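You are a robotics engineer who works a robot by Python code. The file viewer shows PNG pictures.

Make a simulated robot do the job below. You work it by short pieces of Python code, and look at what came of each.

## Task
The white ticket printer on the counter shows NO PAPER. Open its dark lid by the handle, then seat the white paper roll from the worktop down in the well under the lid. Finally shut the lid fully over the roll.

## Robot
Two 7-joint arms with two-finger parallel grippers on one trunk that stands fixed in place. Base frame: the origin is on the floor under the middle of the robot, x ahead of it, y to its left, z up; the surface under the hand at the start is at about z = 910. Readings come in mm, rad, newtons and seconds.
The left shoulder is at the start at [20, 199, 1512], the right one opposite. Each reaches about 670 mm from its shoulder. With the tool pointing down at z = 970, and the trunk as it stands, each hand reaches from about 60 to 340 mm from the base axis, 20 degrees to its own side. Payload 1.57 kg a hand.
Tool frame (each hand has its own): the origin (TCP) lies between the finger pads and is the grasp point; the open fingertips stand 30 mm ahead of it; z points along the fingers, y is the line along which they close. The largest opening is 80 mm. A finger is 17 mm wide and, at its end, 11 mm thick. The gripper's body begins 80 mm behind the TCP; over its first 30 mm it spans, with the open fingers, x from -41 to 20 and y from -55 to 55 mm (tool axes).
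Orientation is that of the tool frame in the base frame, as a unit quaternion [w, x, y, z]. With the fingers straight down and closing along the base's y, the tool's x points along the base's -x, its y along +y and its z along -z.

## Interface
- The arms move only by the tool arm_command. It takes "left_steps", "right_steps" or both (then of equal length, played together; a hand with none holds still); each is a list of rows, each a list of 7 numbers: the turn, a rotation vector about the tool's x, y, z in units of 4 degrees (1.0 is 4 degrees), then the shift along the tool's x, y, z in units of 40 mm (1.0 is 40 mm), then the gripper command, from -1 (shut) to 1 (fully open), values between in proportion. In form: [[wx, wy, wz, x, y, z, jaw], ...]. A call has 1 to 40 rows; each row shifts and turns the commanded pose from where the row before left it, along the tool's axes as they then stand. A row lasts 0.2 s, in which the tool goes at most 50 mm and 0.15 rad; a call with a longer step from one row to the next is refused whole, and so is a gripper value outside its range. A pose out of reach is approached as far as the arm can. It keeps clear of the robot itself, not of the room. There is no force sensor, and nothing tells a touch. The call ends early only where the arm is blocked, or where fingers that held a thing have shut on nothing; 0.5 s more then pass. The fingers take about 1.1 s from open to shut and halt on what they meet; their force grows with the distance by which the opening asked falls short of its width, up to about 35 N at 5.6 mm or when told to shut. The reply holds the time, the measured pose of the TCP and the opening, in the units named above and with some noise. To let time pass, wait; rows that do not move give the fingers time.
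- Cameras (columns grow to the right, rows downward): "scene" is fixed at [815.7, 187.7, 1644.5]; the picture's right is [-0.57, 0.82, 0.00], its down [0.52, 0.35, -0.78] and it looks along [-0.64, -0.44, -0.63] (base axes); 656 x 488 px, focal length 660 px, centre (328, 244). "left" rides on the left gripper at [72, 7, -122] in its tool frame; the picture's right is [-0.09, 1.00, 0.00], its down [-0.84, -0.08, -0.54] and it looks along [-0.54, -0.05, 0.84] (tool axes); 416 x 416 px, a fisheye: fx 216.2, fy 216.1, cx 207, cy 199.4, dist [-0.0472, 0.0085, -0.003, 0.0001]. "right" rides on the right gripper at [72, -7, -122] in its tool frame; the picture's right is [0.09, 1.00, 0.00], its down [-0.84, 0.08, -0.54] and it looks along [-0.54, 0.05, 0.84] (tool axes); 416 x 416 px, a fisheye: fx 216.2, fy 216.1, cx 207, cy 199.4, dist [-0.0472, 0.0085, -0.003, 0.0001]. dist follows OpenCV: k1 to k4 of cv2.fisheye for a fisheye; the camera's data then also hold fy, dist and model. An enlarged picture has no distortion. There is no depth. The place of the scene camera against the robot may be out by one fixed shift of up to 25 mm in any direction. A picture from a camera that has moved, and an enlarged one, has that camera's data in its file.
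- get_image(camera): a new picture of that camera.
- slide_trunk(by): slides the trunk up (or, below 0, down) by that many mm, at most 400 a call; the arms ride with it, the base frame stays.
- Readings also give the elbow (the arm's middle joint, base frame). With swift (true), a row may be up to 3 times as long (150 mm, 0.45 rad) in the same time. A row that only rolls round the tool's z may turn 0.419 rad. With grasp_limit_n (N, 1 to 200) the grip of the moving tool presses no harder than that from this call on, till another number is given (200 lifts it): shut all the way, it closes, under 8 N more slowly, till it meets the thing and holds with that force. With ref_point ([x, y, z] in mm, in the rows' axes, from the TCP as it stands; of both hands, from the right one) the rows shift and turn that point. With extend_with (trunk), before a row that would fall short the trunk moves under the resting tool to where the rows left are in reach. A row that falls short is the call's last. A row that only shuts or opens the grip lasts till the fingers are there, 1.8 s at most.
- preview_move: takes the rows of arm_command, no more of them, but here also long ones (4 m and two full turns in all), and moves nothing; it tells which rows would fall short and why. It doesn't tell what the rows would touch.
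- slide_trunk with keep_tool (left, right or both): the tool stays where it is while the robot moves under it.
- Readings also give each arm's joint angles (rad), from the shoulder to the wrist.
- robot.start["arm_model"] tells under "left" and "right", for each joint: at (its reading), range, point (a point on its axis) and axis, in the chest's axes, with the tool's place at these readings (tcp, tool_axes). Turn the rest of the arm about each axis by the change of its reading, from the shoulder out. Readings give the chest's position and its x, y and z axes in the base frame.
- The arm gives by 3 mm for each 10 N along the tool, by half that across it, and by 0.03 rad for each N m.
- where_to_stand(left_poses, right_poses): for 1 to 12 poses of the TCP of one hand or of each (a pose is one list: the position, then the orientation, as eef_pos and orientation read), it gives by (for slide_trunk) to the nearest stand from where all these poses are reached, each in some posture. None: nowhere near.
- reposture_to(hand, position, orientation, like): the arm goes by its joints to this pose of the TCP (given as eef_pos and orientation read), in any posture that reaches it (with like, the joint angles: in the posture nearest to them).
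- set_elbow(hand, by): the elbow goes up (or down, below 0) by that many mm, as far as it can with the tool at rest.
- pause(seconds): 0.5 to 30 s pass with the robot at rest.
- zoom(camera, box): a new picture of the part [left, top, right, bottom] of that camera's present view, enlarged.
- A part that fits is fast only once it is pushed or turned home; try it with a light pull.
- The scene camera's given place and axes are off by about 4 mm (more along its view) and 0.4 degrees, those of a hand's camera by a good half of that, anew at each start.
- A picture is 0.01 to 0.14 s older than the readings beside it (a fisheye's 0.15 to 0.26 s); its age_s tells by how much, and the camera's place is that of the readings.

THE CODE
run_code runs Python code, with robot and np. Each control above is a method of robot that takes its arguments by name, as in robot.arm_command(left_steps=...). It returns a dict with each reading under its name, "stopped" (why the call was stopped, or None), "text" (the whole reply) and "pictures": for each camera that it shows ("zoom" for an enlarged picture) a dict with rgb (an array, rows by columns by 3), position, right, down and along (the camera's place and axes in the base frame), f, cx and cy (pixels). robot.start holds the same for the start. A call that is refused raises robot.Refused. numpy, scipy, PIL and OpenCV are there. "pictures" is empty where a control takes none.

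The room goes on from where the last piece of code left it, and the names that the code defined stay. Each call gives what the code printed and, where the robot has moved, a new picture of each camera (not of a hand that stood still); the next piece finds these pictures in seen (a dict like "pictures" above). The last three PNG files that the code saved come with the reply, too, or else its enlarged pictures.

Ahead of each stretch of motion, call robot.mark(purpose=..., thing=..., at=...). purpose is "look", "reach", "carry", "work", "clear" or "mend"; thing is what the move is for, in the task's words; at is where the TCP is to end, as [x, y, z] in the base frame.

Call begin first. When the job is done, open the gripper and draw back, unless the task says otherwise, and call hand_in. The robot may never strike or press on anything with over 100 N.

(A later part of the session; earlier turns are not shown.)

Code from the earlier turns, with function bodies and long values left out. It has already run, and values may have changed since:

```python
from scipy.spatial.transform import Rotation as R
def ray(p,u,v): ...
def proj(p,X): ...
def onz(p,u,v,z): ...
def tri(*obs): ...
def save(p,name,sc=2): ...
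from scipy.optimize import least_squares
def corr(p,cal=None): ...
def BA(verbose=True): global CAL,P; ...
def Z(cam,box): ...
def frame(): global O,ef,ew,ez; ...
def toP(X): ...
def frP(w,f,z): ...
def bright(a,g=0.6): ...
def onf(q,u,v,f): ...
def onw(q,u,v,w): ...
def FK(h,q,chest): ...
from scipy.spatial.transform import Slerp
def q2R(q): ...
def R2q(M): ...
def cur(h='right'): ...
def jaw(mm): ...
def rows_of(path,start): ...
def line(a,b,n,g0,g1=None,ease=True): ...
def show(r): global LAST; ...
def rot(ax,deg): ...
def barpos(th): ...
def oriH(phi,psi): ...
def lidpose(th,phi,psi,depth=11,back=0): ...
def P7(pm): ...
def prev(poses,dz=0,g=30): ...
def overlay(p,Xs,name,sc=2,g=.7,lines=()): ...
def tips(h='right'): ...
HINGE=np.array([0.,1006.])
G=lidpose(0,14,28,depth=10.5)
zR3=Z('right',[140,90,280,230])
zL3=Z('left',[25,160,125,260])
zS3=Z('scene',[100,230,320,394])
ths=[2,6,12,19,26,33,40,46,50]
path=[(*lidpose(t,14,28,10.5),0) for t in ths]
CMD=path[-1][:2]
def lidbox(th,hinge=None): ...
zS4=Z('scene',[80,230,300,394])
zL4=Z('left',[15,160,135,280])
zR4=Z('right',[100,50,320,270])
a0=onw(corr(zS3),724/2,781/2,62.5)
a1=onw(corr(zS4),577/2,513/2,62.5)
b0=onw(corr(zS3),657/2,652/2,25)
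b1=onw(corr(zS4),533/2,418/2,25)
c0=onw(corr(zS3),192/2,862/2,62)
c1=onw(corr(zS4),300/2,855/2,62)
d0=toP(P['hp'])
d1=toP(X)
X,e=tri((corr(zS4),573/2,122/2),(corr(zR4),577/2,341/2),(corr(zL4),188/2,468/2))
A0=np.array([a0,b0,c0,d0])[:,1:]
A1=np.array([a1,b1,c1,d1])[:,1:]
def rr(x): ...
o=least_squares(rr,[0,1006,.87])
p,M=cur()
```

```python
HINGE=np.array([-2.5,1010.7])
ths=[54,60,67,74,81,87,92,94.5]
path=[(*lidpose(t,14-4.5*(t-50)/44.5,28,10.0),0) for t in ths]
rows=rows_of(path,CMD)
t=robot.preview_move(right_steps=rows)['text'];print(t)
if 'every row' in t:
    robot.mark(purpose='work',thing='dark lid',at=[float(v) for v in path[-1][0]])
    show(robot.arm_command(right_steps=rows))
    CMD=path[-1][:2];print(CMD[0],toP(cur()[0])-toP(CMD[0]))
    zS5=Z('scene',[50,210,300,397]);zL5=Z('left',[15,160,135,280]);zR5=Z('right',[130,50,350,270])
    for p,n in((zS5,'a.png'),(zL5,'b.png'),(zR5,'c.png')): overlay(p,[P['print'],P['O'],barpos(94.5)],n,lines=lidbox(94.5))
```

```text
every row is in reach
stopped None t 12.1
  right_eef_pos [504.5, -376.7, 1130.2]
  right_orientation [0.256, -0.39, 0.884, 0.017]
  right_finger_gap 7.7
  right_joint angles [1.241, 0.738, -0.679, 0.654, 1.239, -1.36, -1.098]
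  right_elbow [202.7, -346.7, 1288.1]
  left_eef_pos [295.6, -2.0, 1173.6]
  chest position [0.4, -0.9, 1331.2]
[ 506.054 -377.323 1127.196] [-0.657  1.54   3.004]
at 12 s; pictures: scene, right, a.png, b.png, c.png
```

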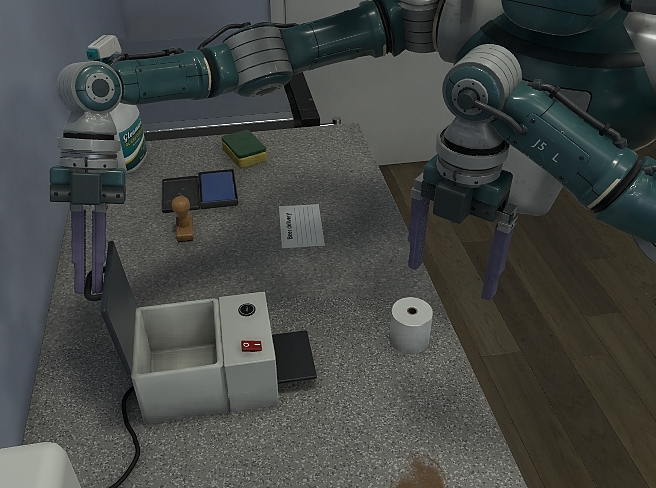

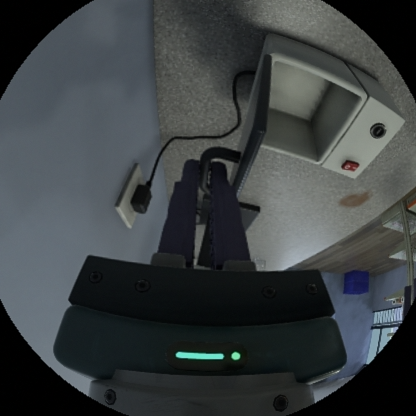

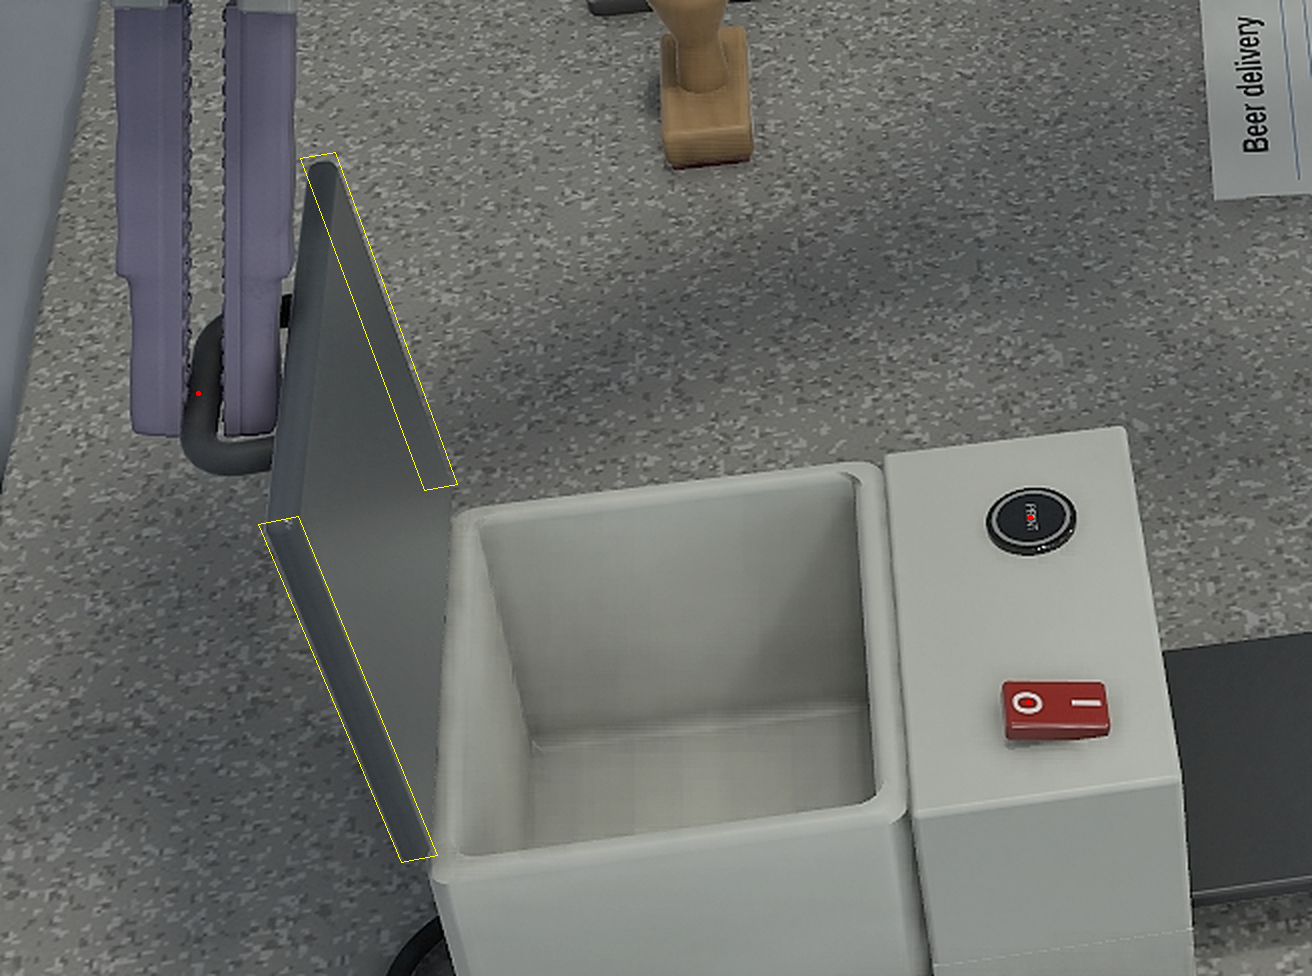

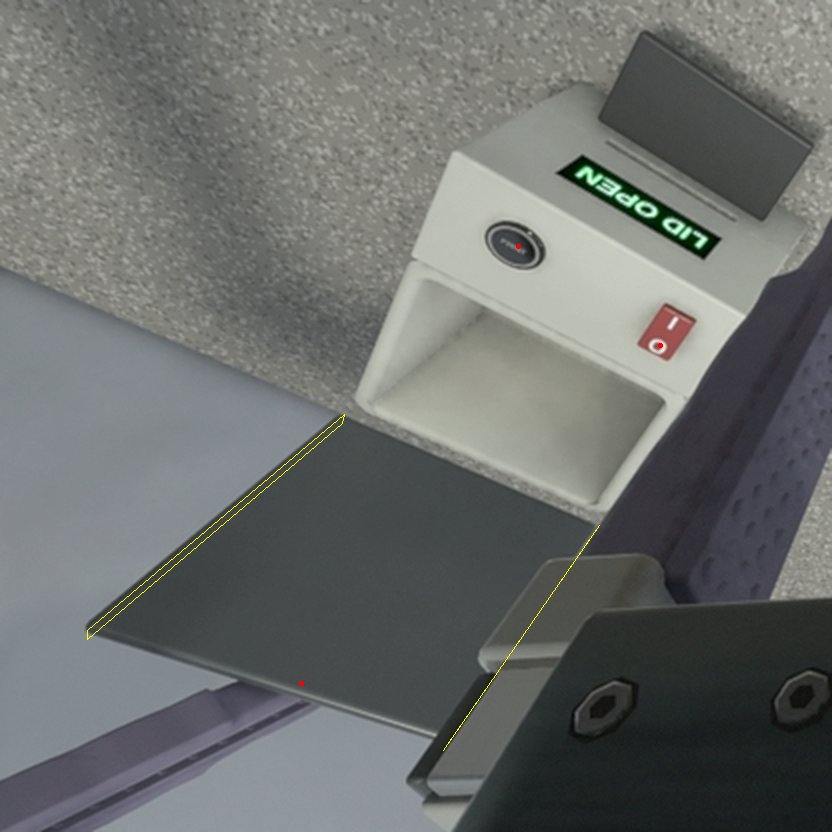

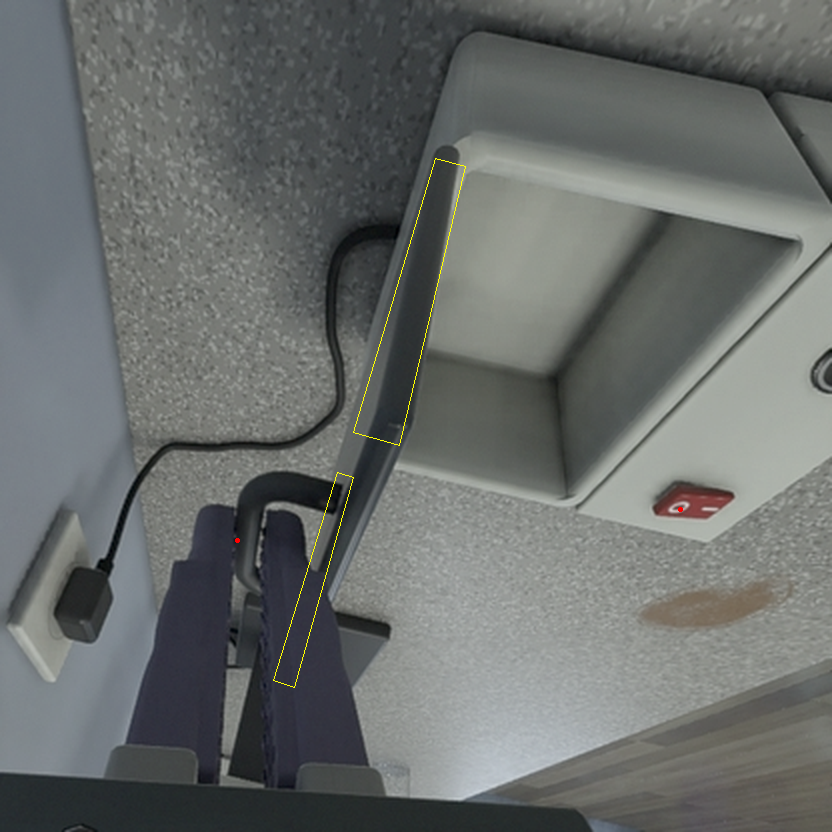

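```python
qS=corr(zS5);qR=corr(zR5)
for uv in((482,524),(853,486),(873,798),(462,853)): print('rim',toP(onz(qS,uv[0]/2,uv[1]/2,1003)))
print('floor',onw(qS,537/2,748/2,-56),onw(qS,800/2,716/2,-56),onw(qR,556/2,378/2,56),onf(qR,556/2,378/2,105.5))
def oriA(az,tilt):
    x=np.array([np.cos(np.radians(az)),np.sin(np.radians(az)),0]);zz=-ez;y=np.cross(zz,x)
    return rot(y,-tilt)@np.array([x,y,zz]).T
print(oriA(270,10))
RG=np.array([P['roll'][0],P['roll'][1],944.])
def prev2(poses,g=30):
    return robot.preview_move(right_steps=rows_of([(p,M,g) for p,M in poses],CMD))['text']
out=(CMD[0]-CMD[1][:,2]*45,CMD[1])
for tilt in(10,):
  for az in(225,240,255,270,285,300):
    M=oriA(az,tilt);g=RG-M[:,2]*16;xh=oriA(az,0)[:,0]
    Mw=oriA(150,tilt);w=frP(0,57,952)-Mw[:,2]*16
    poses=[out,(frP(-30,230,1100),M),(g+xh*15+[0,0,60],M),(g,M),(g+[-15,15,0],M),(g+[-15,15,60],M),(g+[0,0,20],M),(frP(-15,290,1050),oriA(az-30,tilt)),(w+[0,0,115],Mw),(w,Mw)]
    print(tilt,az,prev2(poses))
```

```text
rim [ -58.388    7.835 1003.   ]
rim [ -54.887  105.201 1003.   ]
rim [  55.908  104.387 1003.   ]
rim [  55.087    6.58  1003.   ]
floor [-56.      8.275 917.552] [-56.     81.007 916.002] [ 56.    103.132 915.468] [ 59.595 105.5   910.007]
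[[-0.    -1.     0.   ]
 [-0.985  0.     0.174]
 [-0.174  0.    -0.985]]
10 225 right hand would fall short: row 5, 6, 7 (row 5: the arm would meet the robot's body; short by 9.0 mm and 0.0 rad; another posture of the arm reaches the last pose; with extend_with the robot looks for a place from which the rows are in reach)
10 240 right hand would fall short: row 6 (row 6: the arm would meet the robot's body; short by 59.0 mm and 0.0 rad; another posture of the arm reaches the last pose; with extend_with the robot looks for a place from which the rows are in reach)
10 255 right hand would fall short: row 6 (row 6: the arm would meet the robot's body; short by 42.0 mm and 0.0 rad; another posture of the arm reaches the last pose; with extend_with the robot looks for a place from which the rows are in reach)
10 270 every row is in reach
10 285 every row is in reach
10 300 every row is in reach
at 12 s; pictures: scene
```

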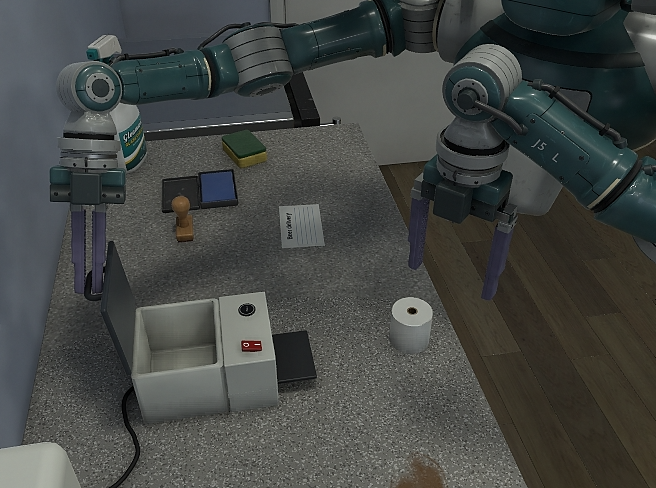

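```python
REL=(CMD[0]-CMD[1][:,1]*1.0-CMD[1][:,2]*2.5,CMD[1])
robot.mark(purpose='clear',thing='lid handle',at=[float(v) for v in REL[0]-REL[1][:,2]*45])
show(robot.arm_command(right_steps=rows_of([(*REL,14),(*REL,14)],CMD)))
CMD=REL;print(toP(cur()[0])-toP(CMD[0]))
zS6=Z('scene',[50,210,300,397]);zR6=Z('right',[160,110,280,230])
for p,n in((zS6,'a.png'),(zR6,'b.png')): overlay(p,[P['print'],P['O'],barpos(94.5)],n,lines=lidbox(94.5))
```

```text
stopped None t 12.9
  right_eef_pos [507.1, -375.2, 1130.9]
  right_orientation [0.254, -0.39, 0.885, 0.017]
  right_finger_gap 13.5
  right_joint angles [1.272, 0.719, -0.686, 0.6, 1.227, -1.361, -1.117]
  right_elbow [208.2, -342.5, 1295.3]
  left_eef_pos [295.9, -1.9, 1173.7]
  chest position [0.6, -0.8, 1331.2]
[3.415 1.382 1.362]
at 13 s; pictures: scene, right, a.png, b.png
```

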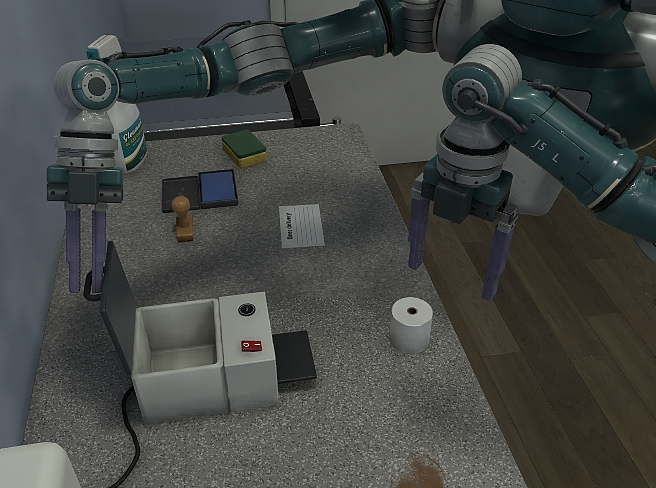

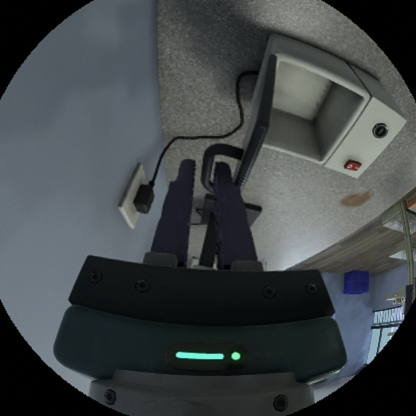

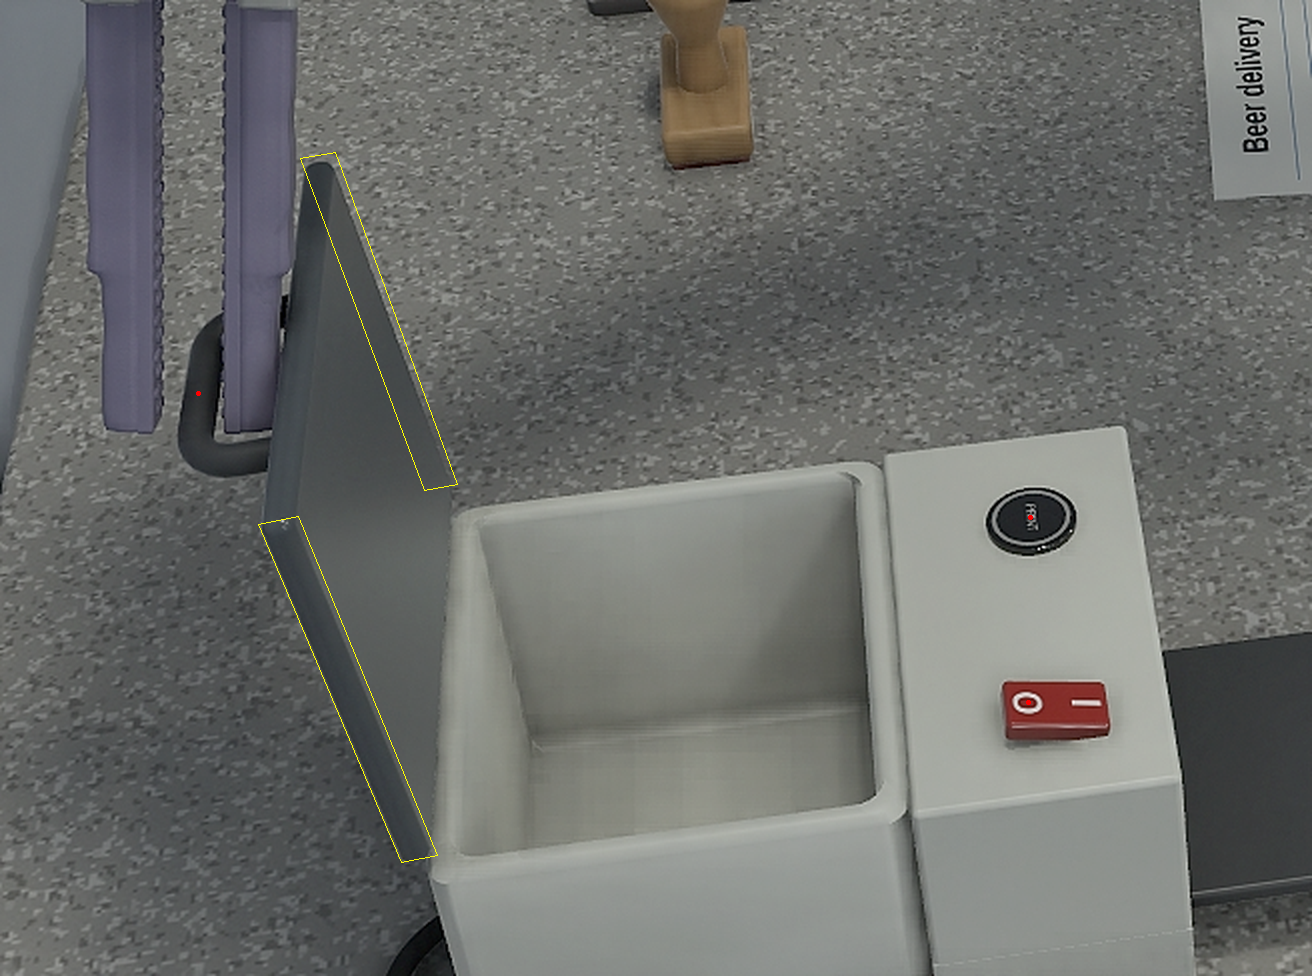

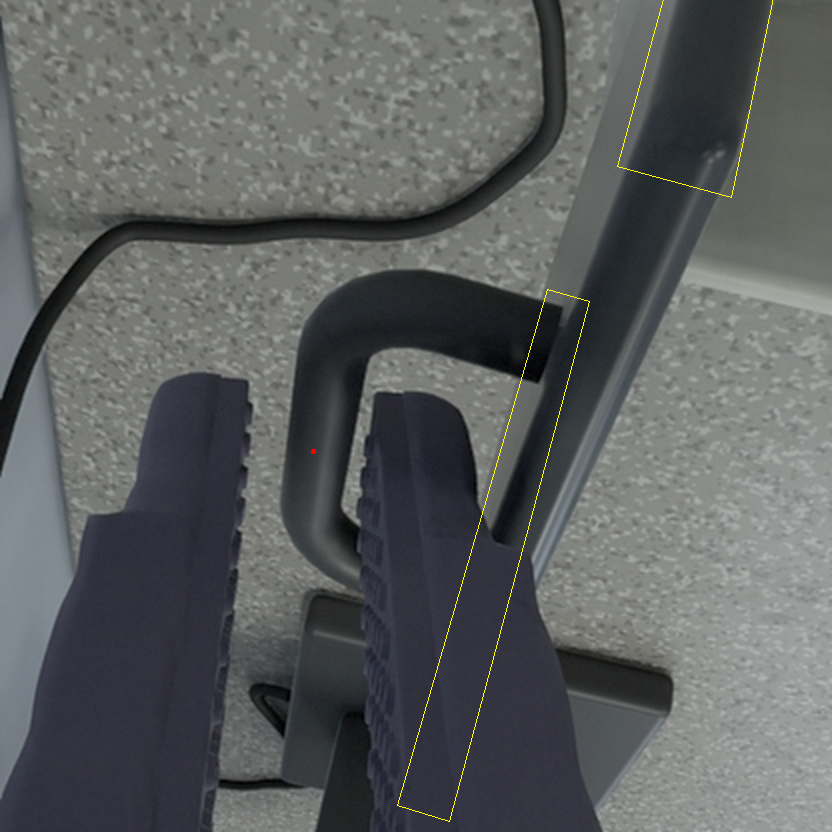

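```python
from scipy.interpolate import PchipInterpolator
def flow(wps,step=32,ramp=0.25,n=None):
    ps=np.array([w[0] for w in wps]);R0=wps[len(wps)//2][1]
    rv=np.array([R.from_matrix(R0.T@w[1]).as_rotvec() for w in wps]);gs=np.array([w[2] for w in wps],float)
    d=np.maximum(np.linalg.norm(np.diff(ps,axis=0),axis=1),np.linalg.norm(np.diff(rv,axis=0),axis=1)*280)
    t=np.r_[0,np.cumsum(d)];n=n or int(np.ceil(t[-1]/step/(1-ramp*.8)))
    u=(np.arange(n)+.5)/n;v=np.clip(np.minimum(u,1-u)/ramp,0,1)*.8+.2;ss=np.cumsum(v)/v.sum()*t[-1]
    fp,fr,fg=(PchipInterpolator(t,a) for a in(ps,rv,gs))
    return [(fp(x),R0@R.from_rotvec(fr(x)).as_matrix(),float(fg(x))) for x in ss]
def go(path,start=None,**kw):
    global CMD
    rows=rows_of(path,start or cur());a=np.array(rows)
    t=robot.preview_move(right_steps=rows)['text']
    print(len(rows),'rows; max',np.linalg.norm(a[:,:3],axis=1).max()*4,np.linalg.norm(a[:,3:6],axis=1).max()*40,t)
    if 'every row' not in t: return False
    show(robot.arm_command(right_steps=rows,**kw));CMD=path[-1][:2]
    print('err',toP(cur()[0])-toP(CMD[0]),np.degrees(R.from_matrix(CMD[1].T@cur()[1]).as_rotvec()));return True
p,M=cur();Mg=oriA(270,10);Gr=RG-Mg[:,2]*16
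preR=Gr-Mg[:,2]*60
path=flow([(p,M,14),(p-M[:,2]*25,M,14),(p-M[:,2]*50,M,14),(frP(-45,50,1170),oriA(232,24),30),(frP(-42,230,1105),oriA(254,16),70),(frP(-34,350,1050),oriA(268,11),80),(preR,Mg,80)],step=36)
robot.mark(purpose='reach',thing='white paper roll',at=[float(v) for v in Gr])
if go(path):
    zS7=Z('scene',[50,210,300,397]);zR7=Z('right',[140,60,280,200]);zL7=Z('left',[95,25,195,125])
    circ=[[np.array([RG[0]+30*np.cos(a),RG[1]+30*np.sin(a),z_]) for a in np.linspace(0,2*np.pi,40)] for z_ in(970,911)]
    overlay(zS7,[P['print'],barpos(94.5)],'a.png',lines=lidbox(94.5))
    overlay(zR7,[P['roll']]+tips(),'b.png',lines=circ);overlay(zL7,[P['roll']]+tips(),'c.png',lines=circ)
```

```text
18 rows; max 7.217227731152114 39.06299345613657 every row is in reach
stopped None t 17.0
  right_eef_pos [200.1, -101.1, 1018.1]
  right_orientation [0.06, -0.702, 0.707, 0.061]
  right_finger_gap 79.6
  right_joint angles [0.586, 0.75, -1.093, 2.389, 0.935, -1.681, -0.19]
  right_elbow [136.2, -344.0, 1180.3]
  left_eef_pos [295.9, -1.9, 1173.8]
  chest position [-0.6, 0.9, 1332.1]
err [-0.422 -0.221 -0.745] [-0.045  0.183  0.411]
at 17 s; pictures: scene, right, a.png, b.png, c.png
```

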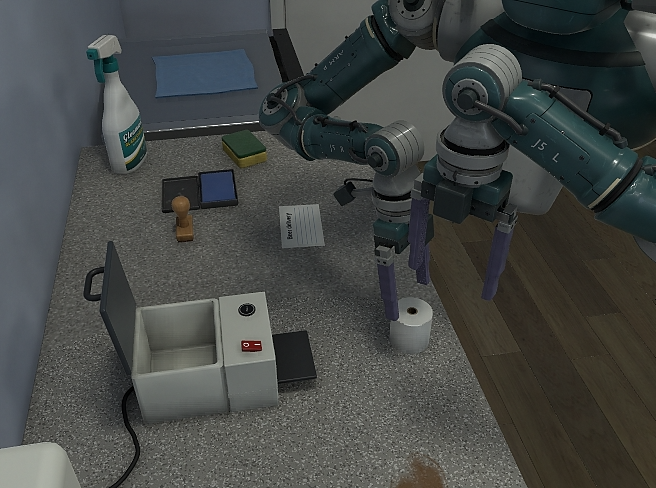

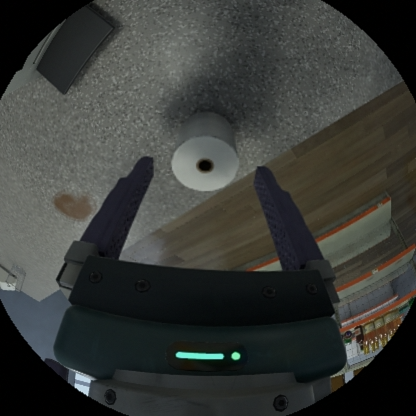

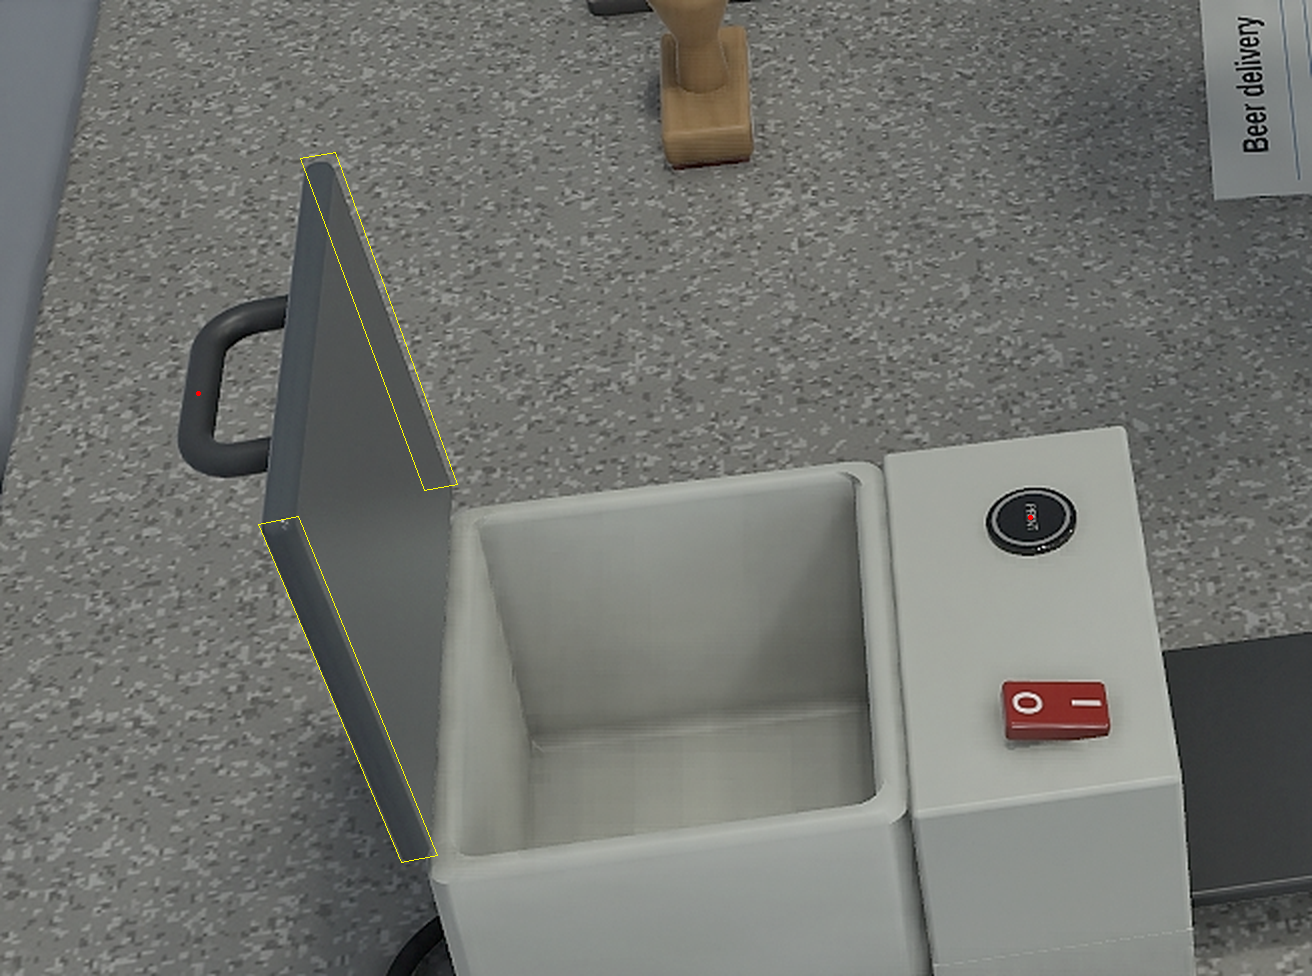

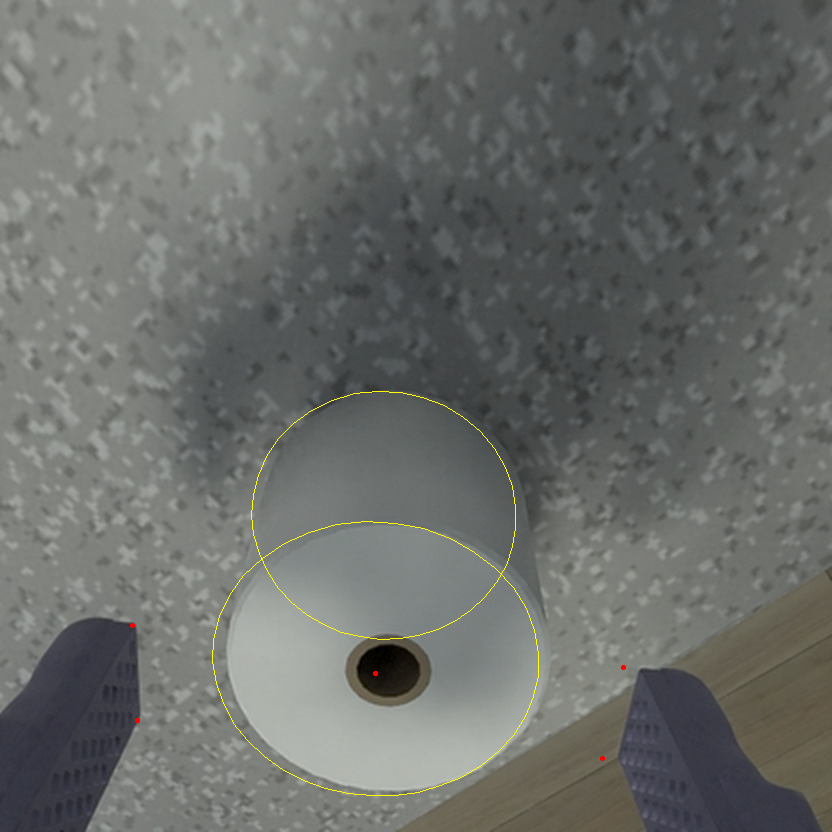

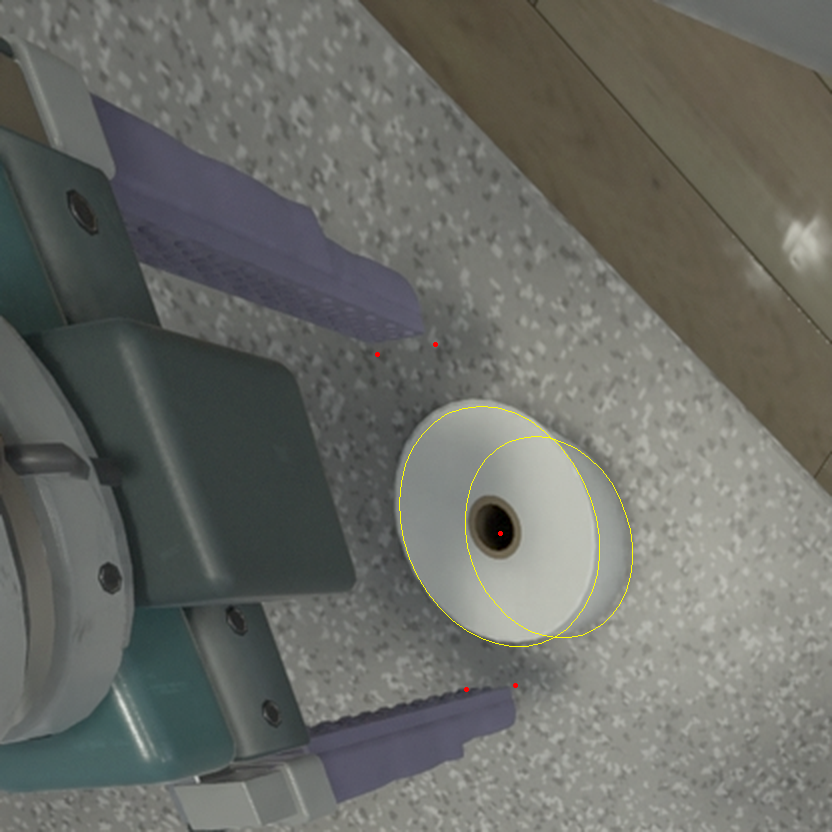

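```python
RG=np.array([198.9,-87.9,944.]);Gr=RG-Mg[:,2]*16
robot.mark(purpose='reach',thing='white paper roll',at=[float(v) for v in Gr])
path=line(cur(),(Gr,Mg),5,80,74)+[(Gr,Mg,0)]
if go(path,grasp_limit_n=22):
    GRASP=cur()
    zR8=Z('right',[130,80,290,240]);zS8=Z('scene',[350,270,480,367])
```

```text
6 rows; max 0.1121038018725851 14.701118838606623 every row is in reach
stopped None t 19.4
  right_eef_pos [198.0, -92.0, 960.2]
  right_orientation [-0.063, 0.705, -0.704, -0.061]
  right_finger_gap 59.6
  right_joint angles [0.487, 0.71, -1.197, 2.213, 0.754, -1.51, -0.281]
  right_elbow [120.6, -332.9, 1162.4]
  left_eef_pos [295.9, -1.9, 1173.7]
  chest position [-0.6, 0.9, 1332.1]
err [-1.571 -0.297  0.443] [ 0.154 -0.059 -0.095]
at 19 s; pictures: scene, right, 092_zoom.png, 093_zoom.png
```

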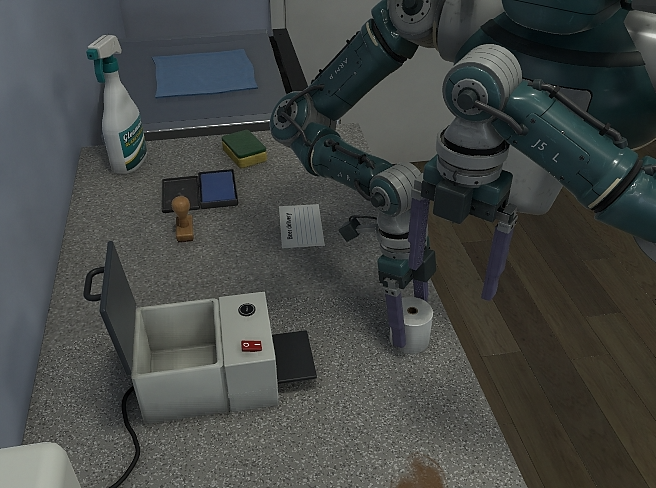

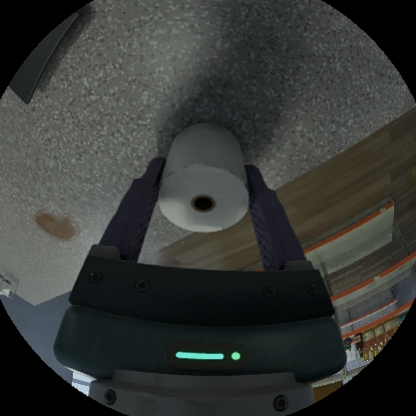

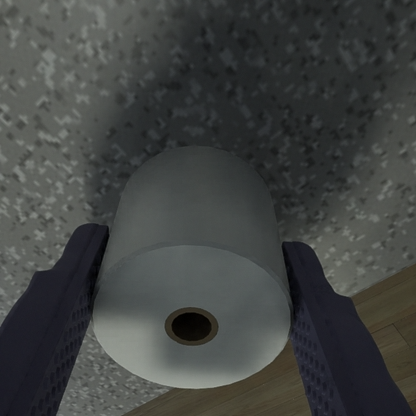

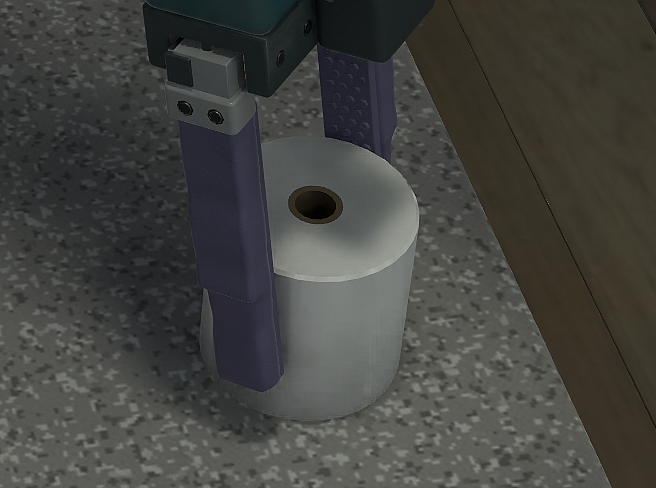

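```python
p,M=cur()
rc=np.array([198.3,-87.9,944.]);OFF=M.T@(rc-p);print(OFF)
Mw=rot(ez,-110)@M
W=frP(0,57,944+6.0)-Mw@OFF;print(W,toP(W))
path=flow([(p,M,0),(p+[2,-4,25],M,0),(frP(-32,330,1045),rot(ez,-20)@M,0),(frP(-28,225,1088),rot(ez,-60)@M,0),(frP(-7,100,1090),rot(ez,-103)@M,0),(W+[0,0,103],Mw,0)],step=30)
robot.mark(purpose='carry',thing='white paper roll',at=[float(v) for v in W])
def rollc():
    p,M=cur();c=p+M@OFF;Rr=M@GRASP[1].T
    return [[c+Rr@[30*np.cos(a),30*np.sin(a),z_-944] for a in np.linspace(0,2*np.pi,40)] for z_ in(970,911)]
def wellbox(): return [[frP(w,f,z_) for w,f in((-56,7),(56,7),(56,105),(-56,105),(-56,7))] for z_ in(1003,917)]
if go(path):
    zS9=Z('scene',[50,210,300,397]);zR9=Z('right',[110,50,310,250]);zL9=Z('left',[15,150,135,270])
    for q,n in((zS9,'a.png'),(zR9,'b.png'),(zL9,'c.png')): overlay(q,[P['print']],n,lines=rollc()+wellbox())
```

```text
[-1.207 -0.257 16.668]
[ 445.216 -305.351  966.2  ] [ -1.458  60.844 966.2  ]
24 rows; max 7.473003165205631 23.041790140137756 every row is in reach
stopped None t 24.6
  right_eef_pos [445.5, -304.8, 1067.6]
  right_orientation [0.082, 0.17, 0.982, -0.018]
  right_finger_gap 59.6
  right_joint angles [0.988, 0.66, -0.721, 1.211, 0.867, -1.663, 0.609]
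  right_elbow [195.2, -333.6, 1238.7]
  left_eef_pos [295.9, -1.8, 1173.7]
  chest position [-0.6, 0.9, 1332.1]
err [ 0.591  0.188 -1.6  ] [ 0.212  0.437 -0.295]
at 25 s; pictures: scene, right, a.png, b.png, c.png
```

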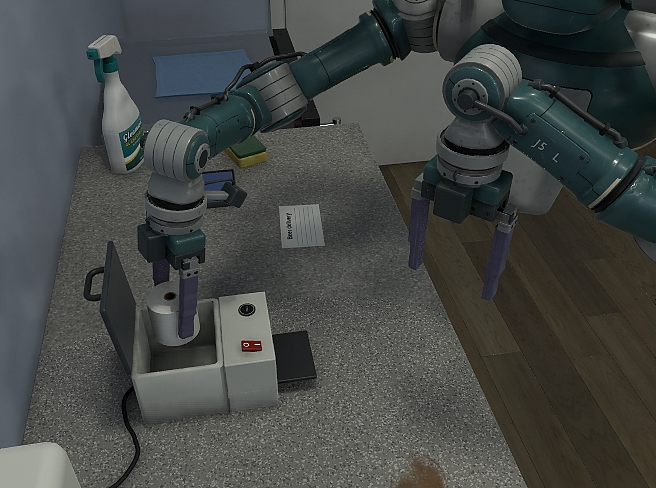

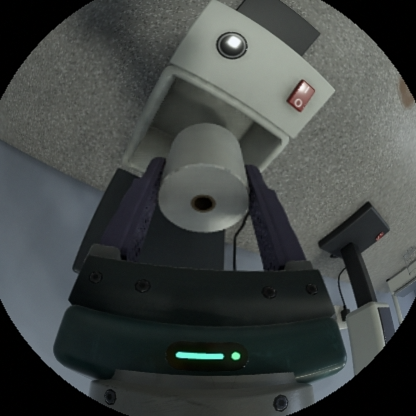

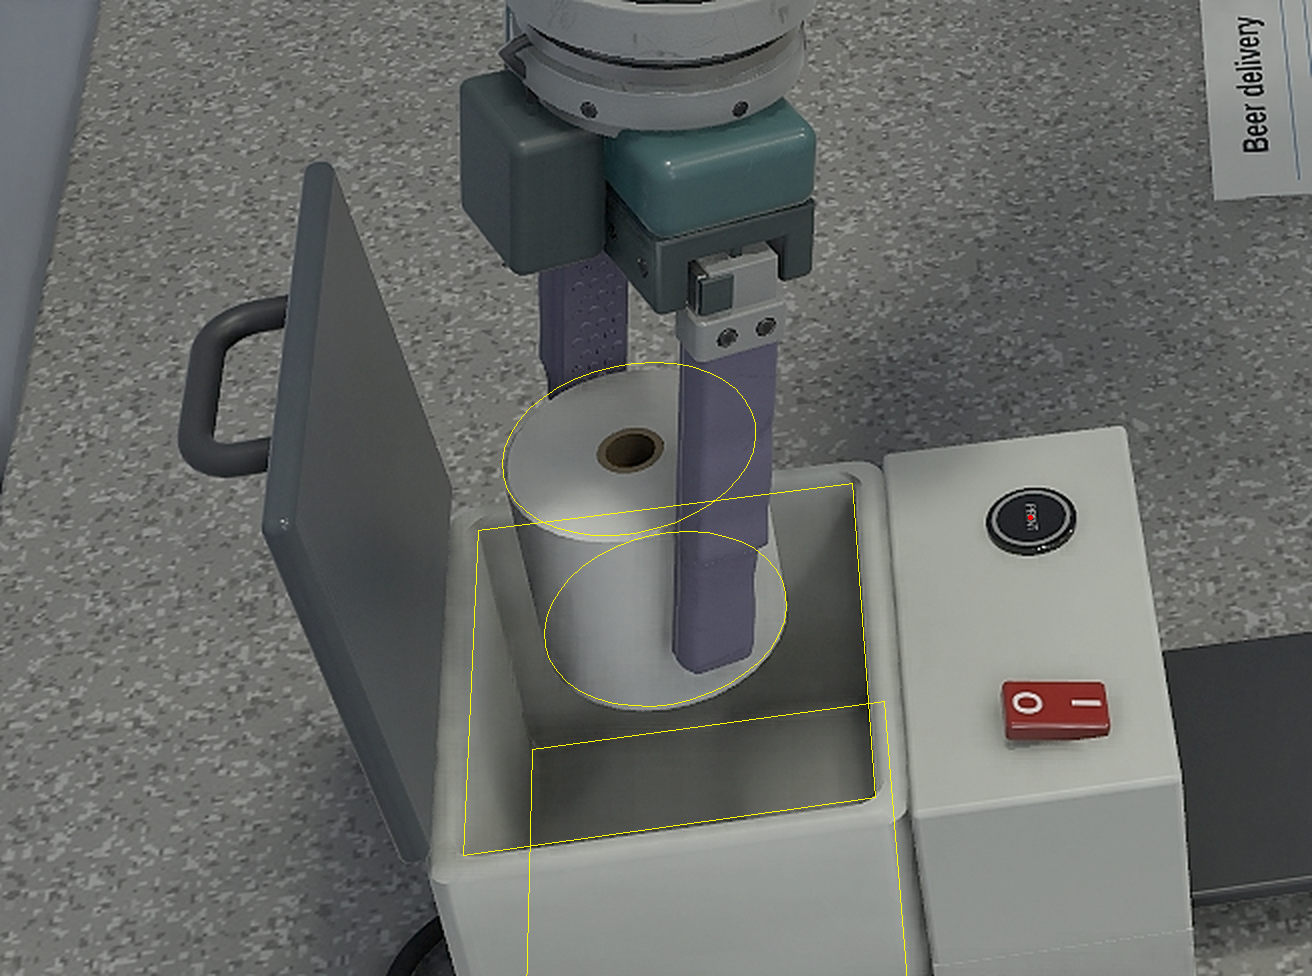

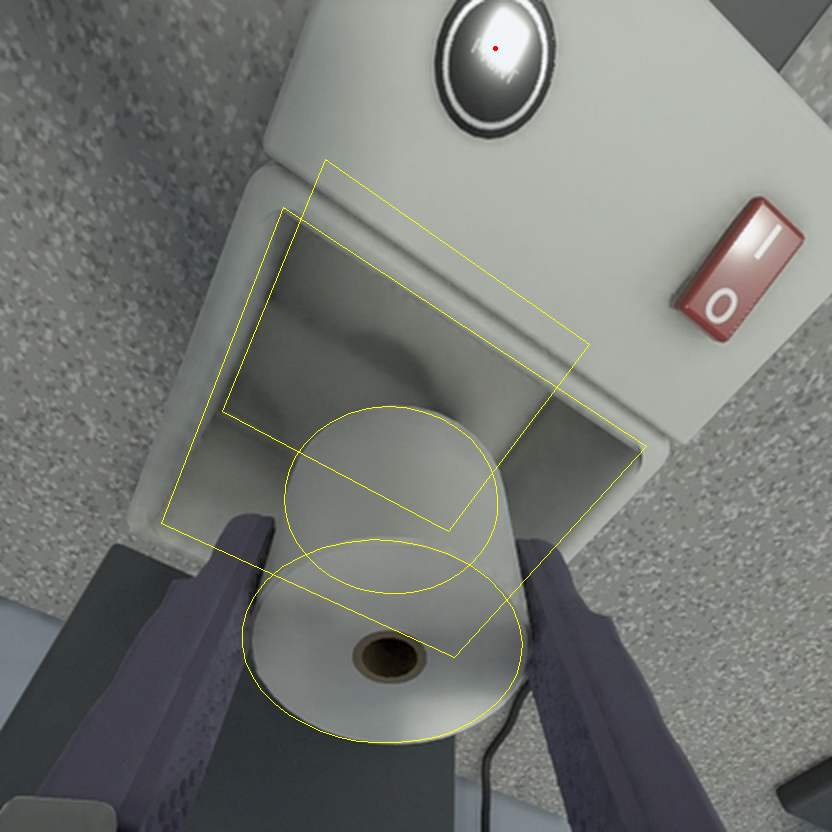

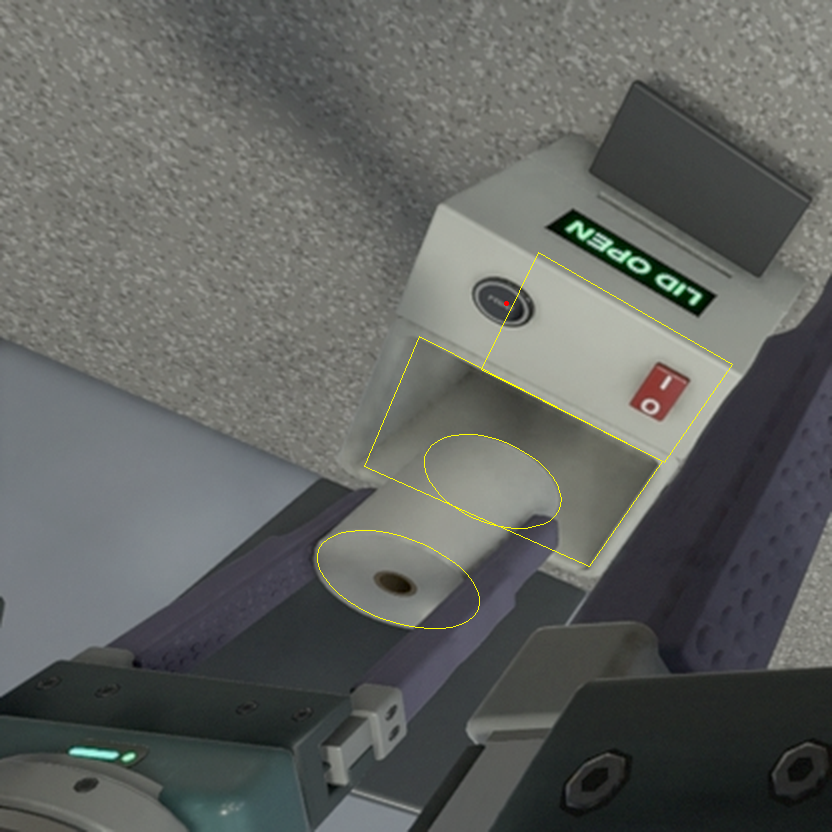

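```python
robot.mark(purpose='carry',thing='white paper roll',at=[float(v) for v in W])
p,M=cur()
path=[(p+(W-p)*u,Slerp([0,1],R.from_matrix([M,Mw]))(u).as_matrix(),0) for u in(.07,.2,.37,.54,.70,.83,.92,.97,1)]
if go(path):
    zS10=Z('scene',[50,210,300,397]);zR10=Z('right',[110,50,310,250])
    for q,n in((zS10,'a.png'),(zR10,'b.png')): overlay(q,[P['print']],n,lines=rollc()+wellbox())
```

```text
9 rows; max 0.09656885144672511 17.238322649955865 every row is in reach
stopped None t 26.6
  right_eef_pos [445.9, -306.4, 967.8]
  right_orientation [0.09, 0.176, 0.98, -0.016]
  right_finger_gap 59.6
  right_joint angles [0.841, 0.562, -0.749, 0.976, 0.784, -1.349, 0.546]
  right_elbow [192.9, -311.2, 1206.0]
  left_eef_pos [296.1, -2.0, 1173.9]
  chest position [-0.5, 0.8, 1332.3]
err [-0.258 -1.225  1.6  ] [-0.108 -0.432  0.454]
at 27 s; pictures: scene, right, a.png, b.png
```

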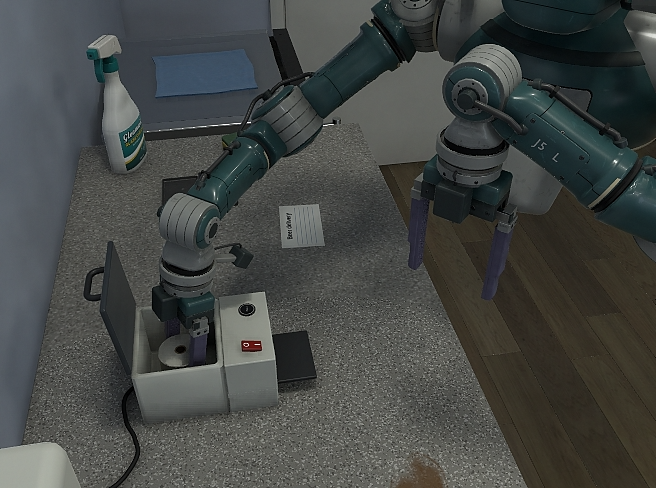

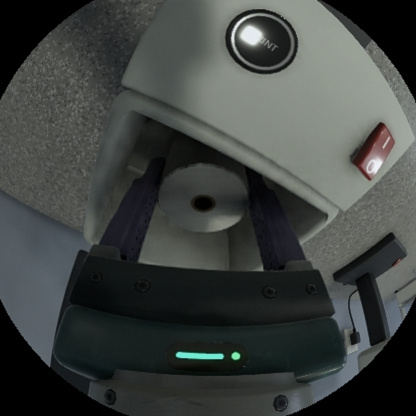

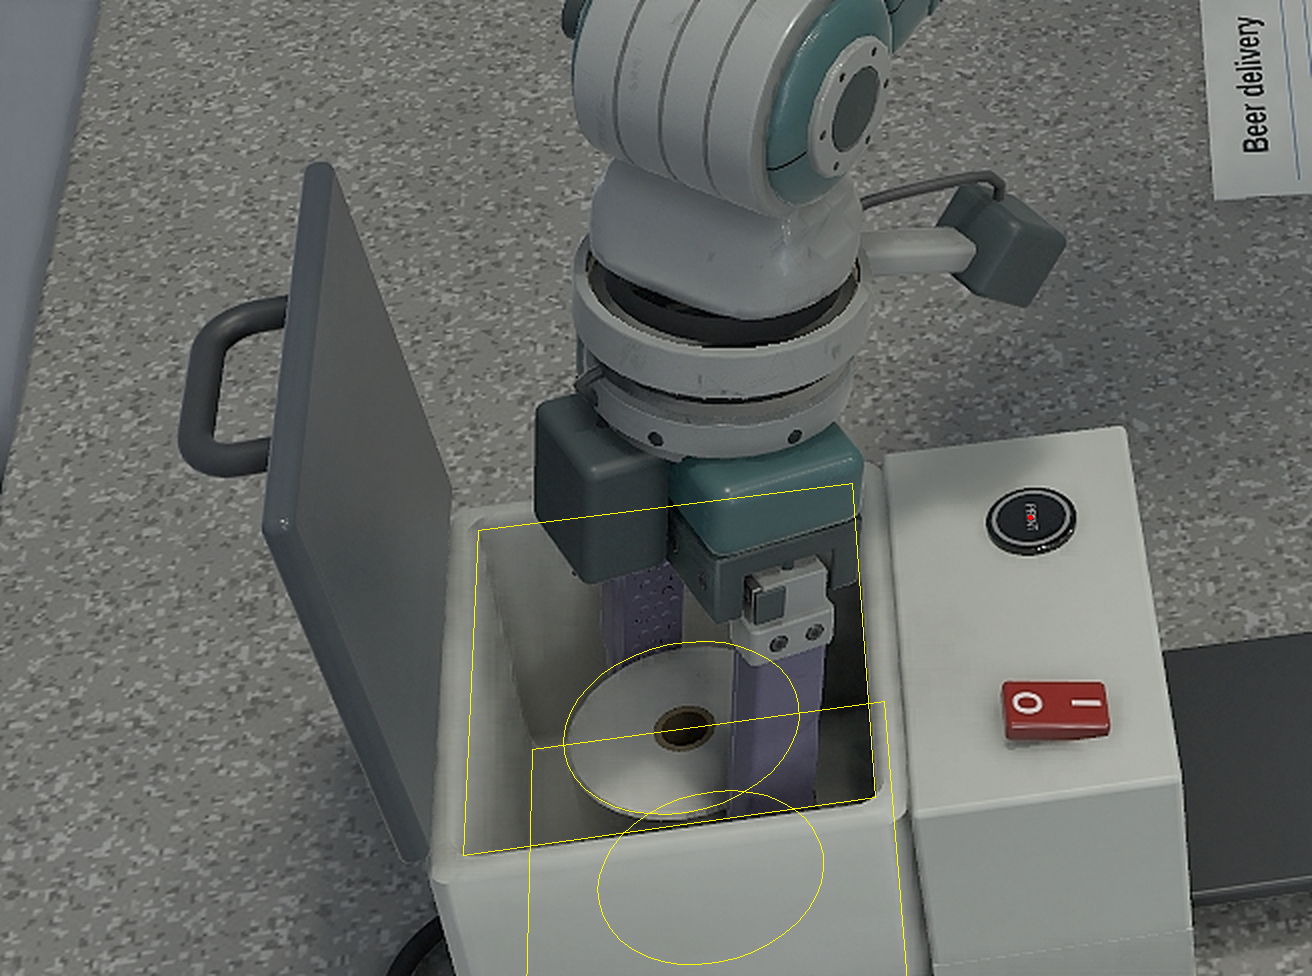

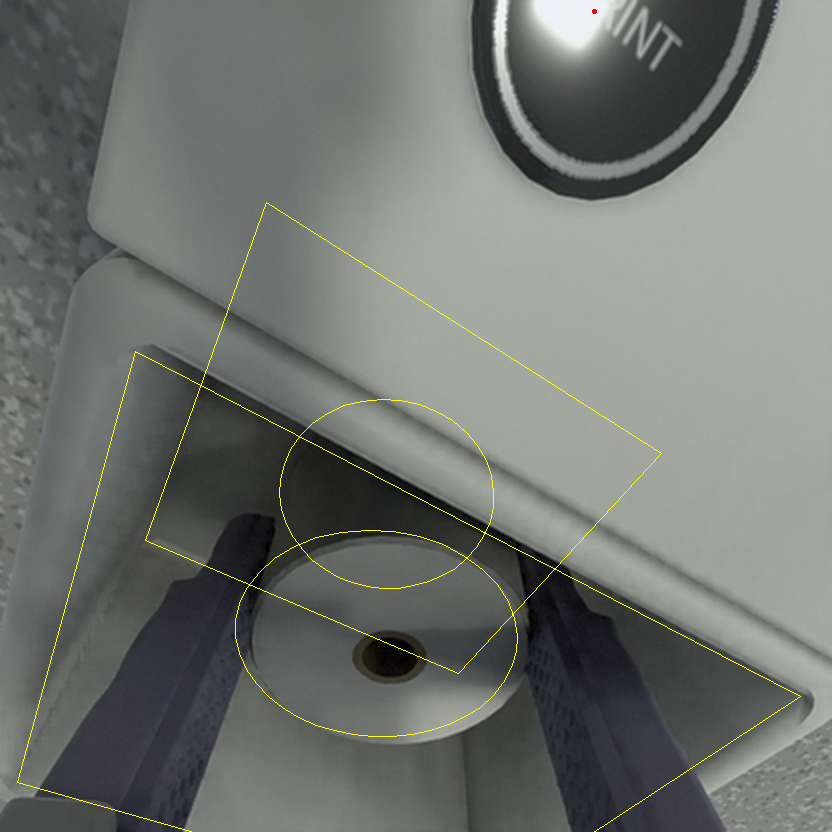

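```python
p,M=cur();p2=p+[0,0,-2.0]
robot.mark(purpose='carry',thing='white paper roll',at=[float(v) for v in p2])
if go([(p2,M,0),(p2,M,0),(p2,M,72)]):
    zS11=Z('scene',[50,210,300,397]);zR11=Z('right',[110,50,310,250])
    for q,n in((zS11,'a.png'),(zR11,'b.png')): overlay(q,[P['print']],n,lines=wellbox())
```

```text
3 rows; max 0.0 2.0 every row is in reach
stopped None t 27.6
  right_eef_pos [447.1, -303.9, 964.9]
  right_orientation [0.089, 0.176, 0.98, -0.017]
  right_finger_gap 71.7
  right_joint angles [0.846, 0.548, -0.754, 0.951, 0.778, -1.34, 0.543]
  right_elbow [193.5, -308.8, 1206.3]
  left_eef_pos [295.9, -1.9, 1173.7]
  chest position [-0.6, 0.9, 1332.0]
err [ 2.617  0.918 -0.9  ] [ 0.133  0.092 -0.012]
at 28 s; pictures: scene, right, a.png, b.png
```

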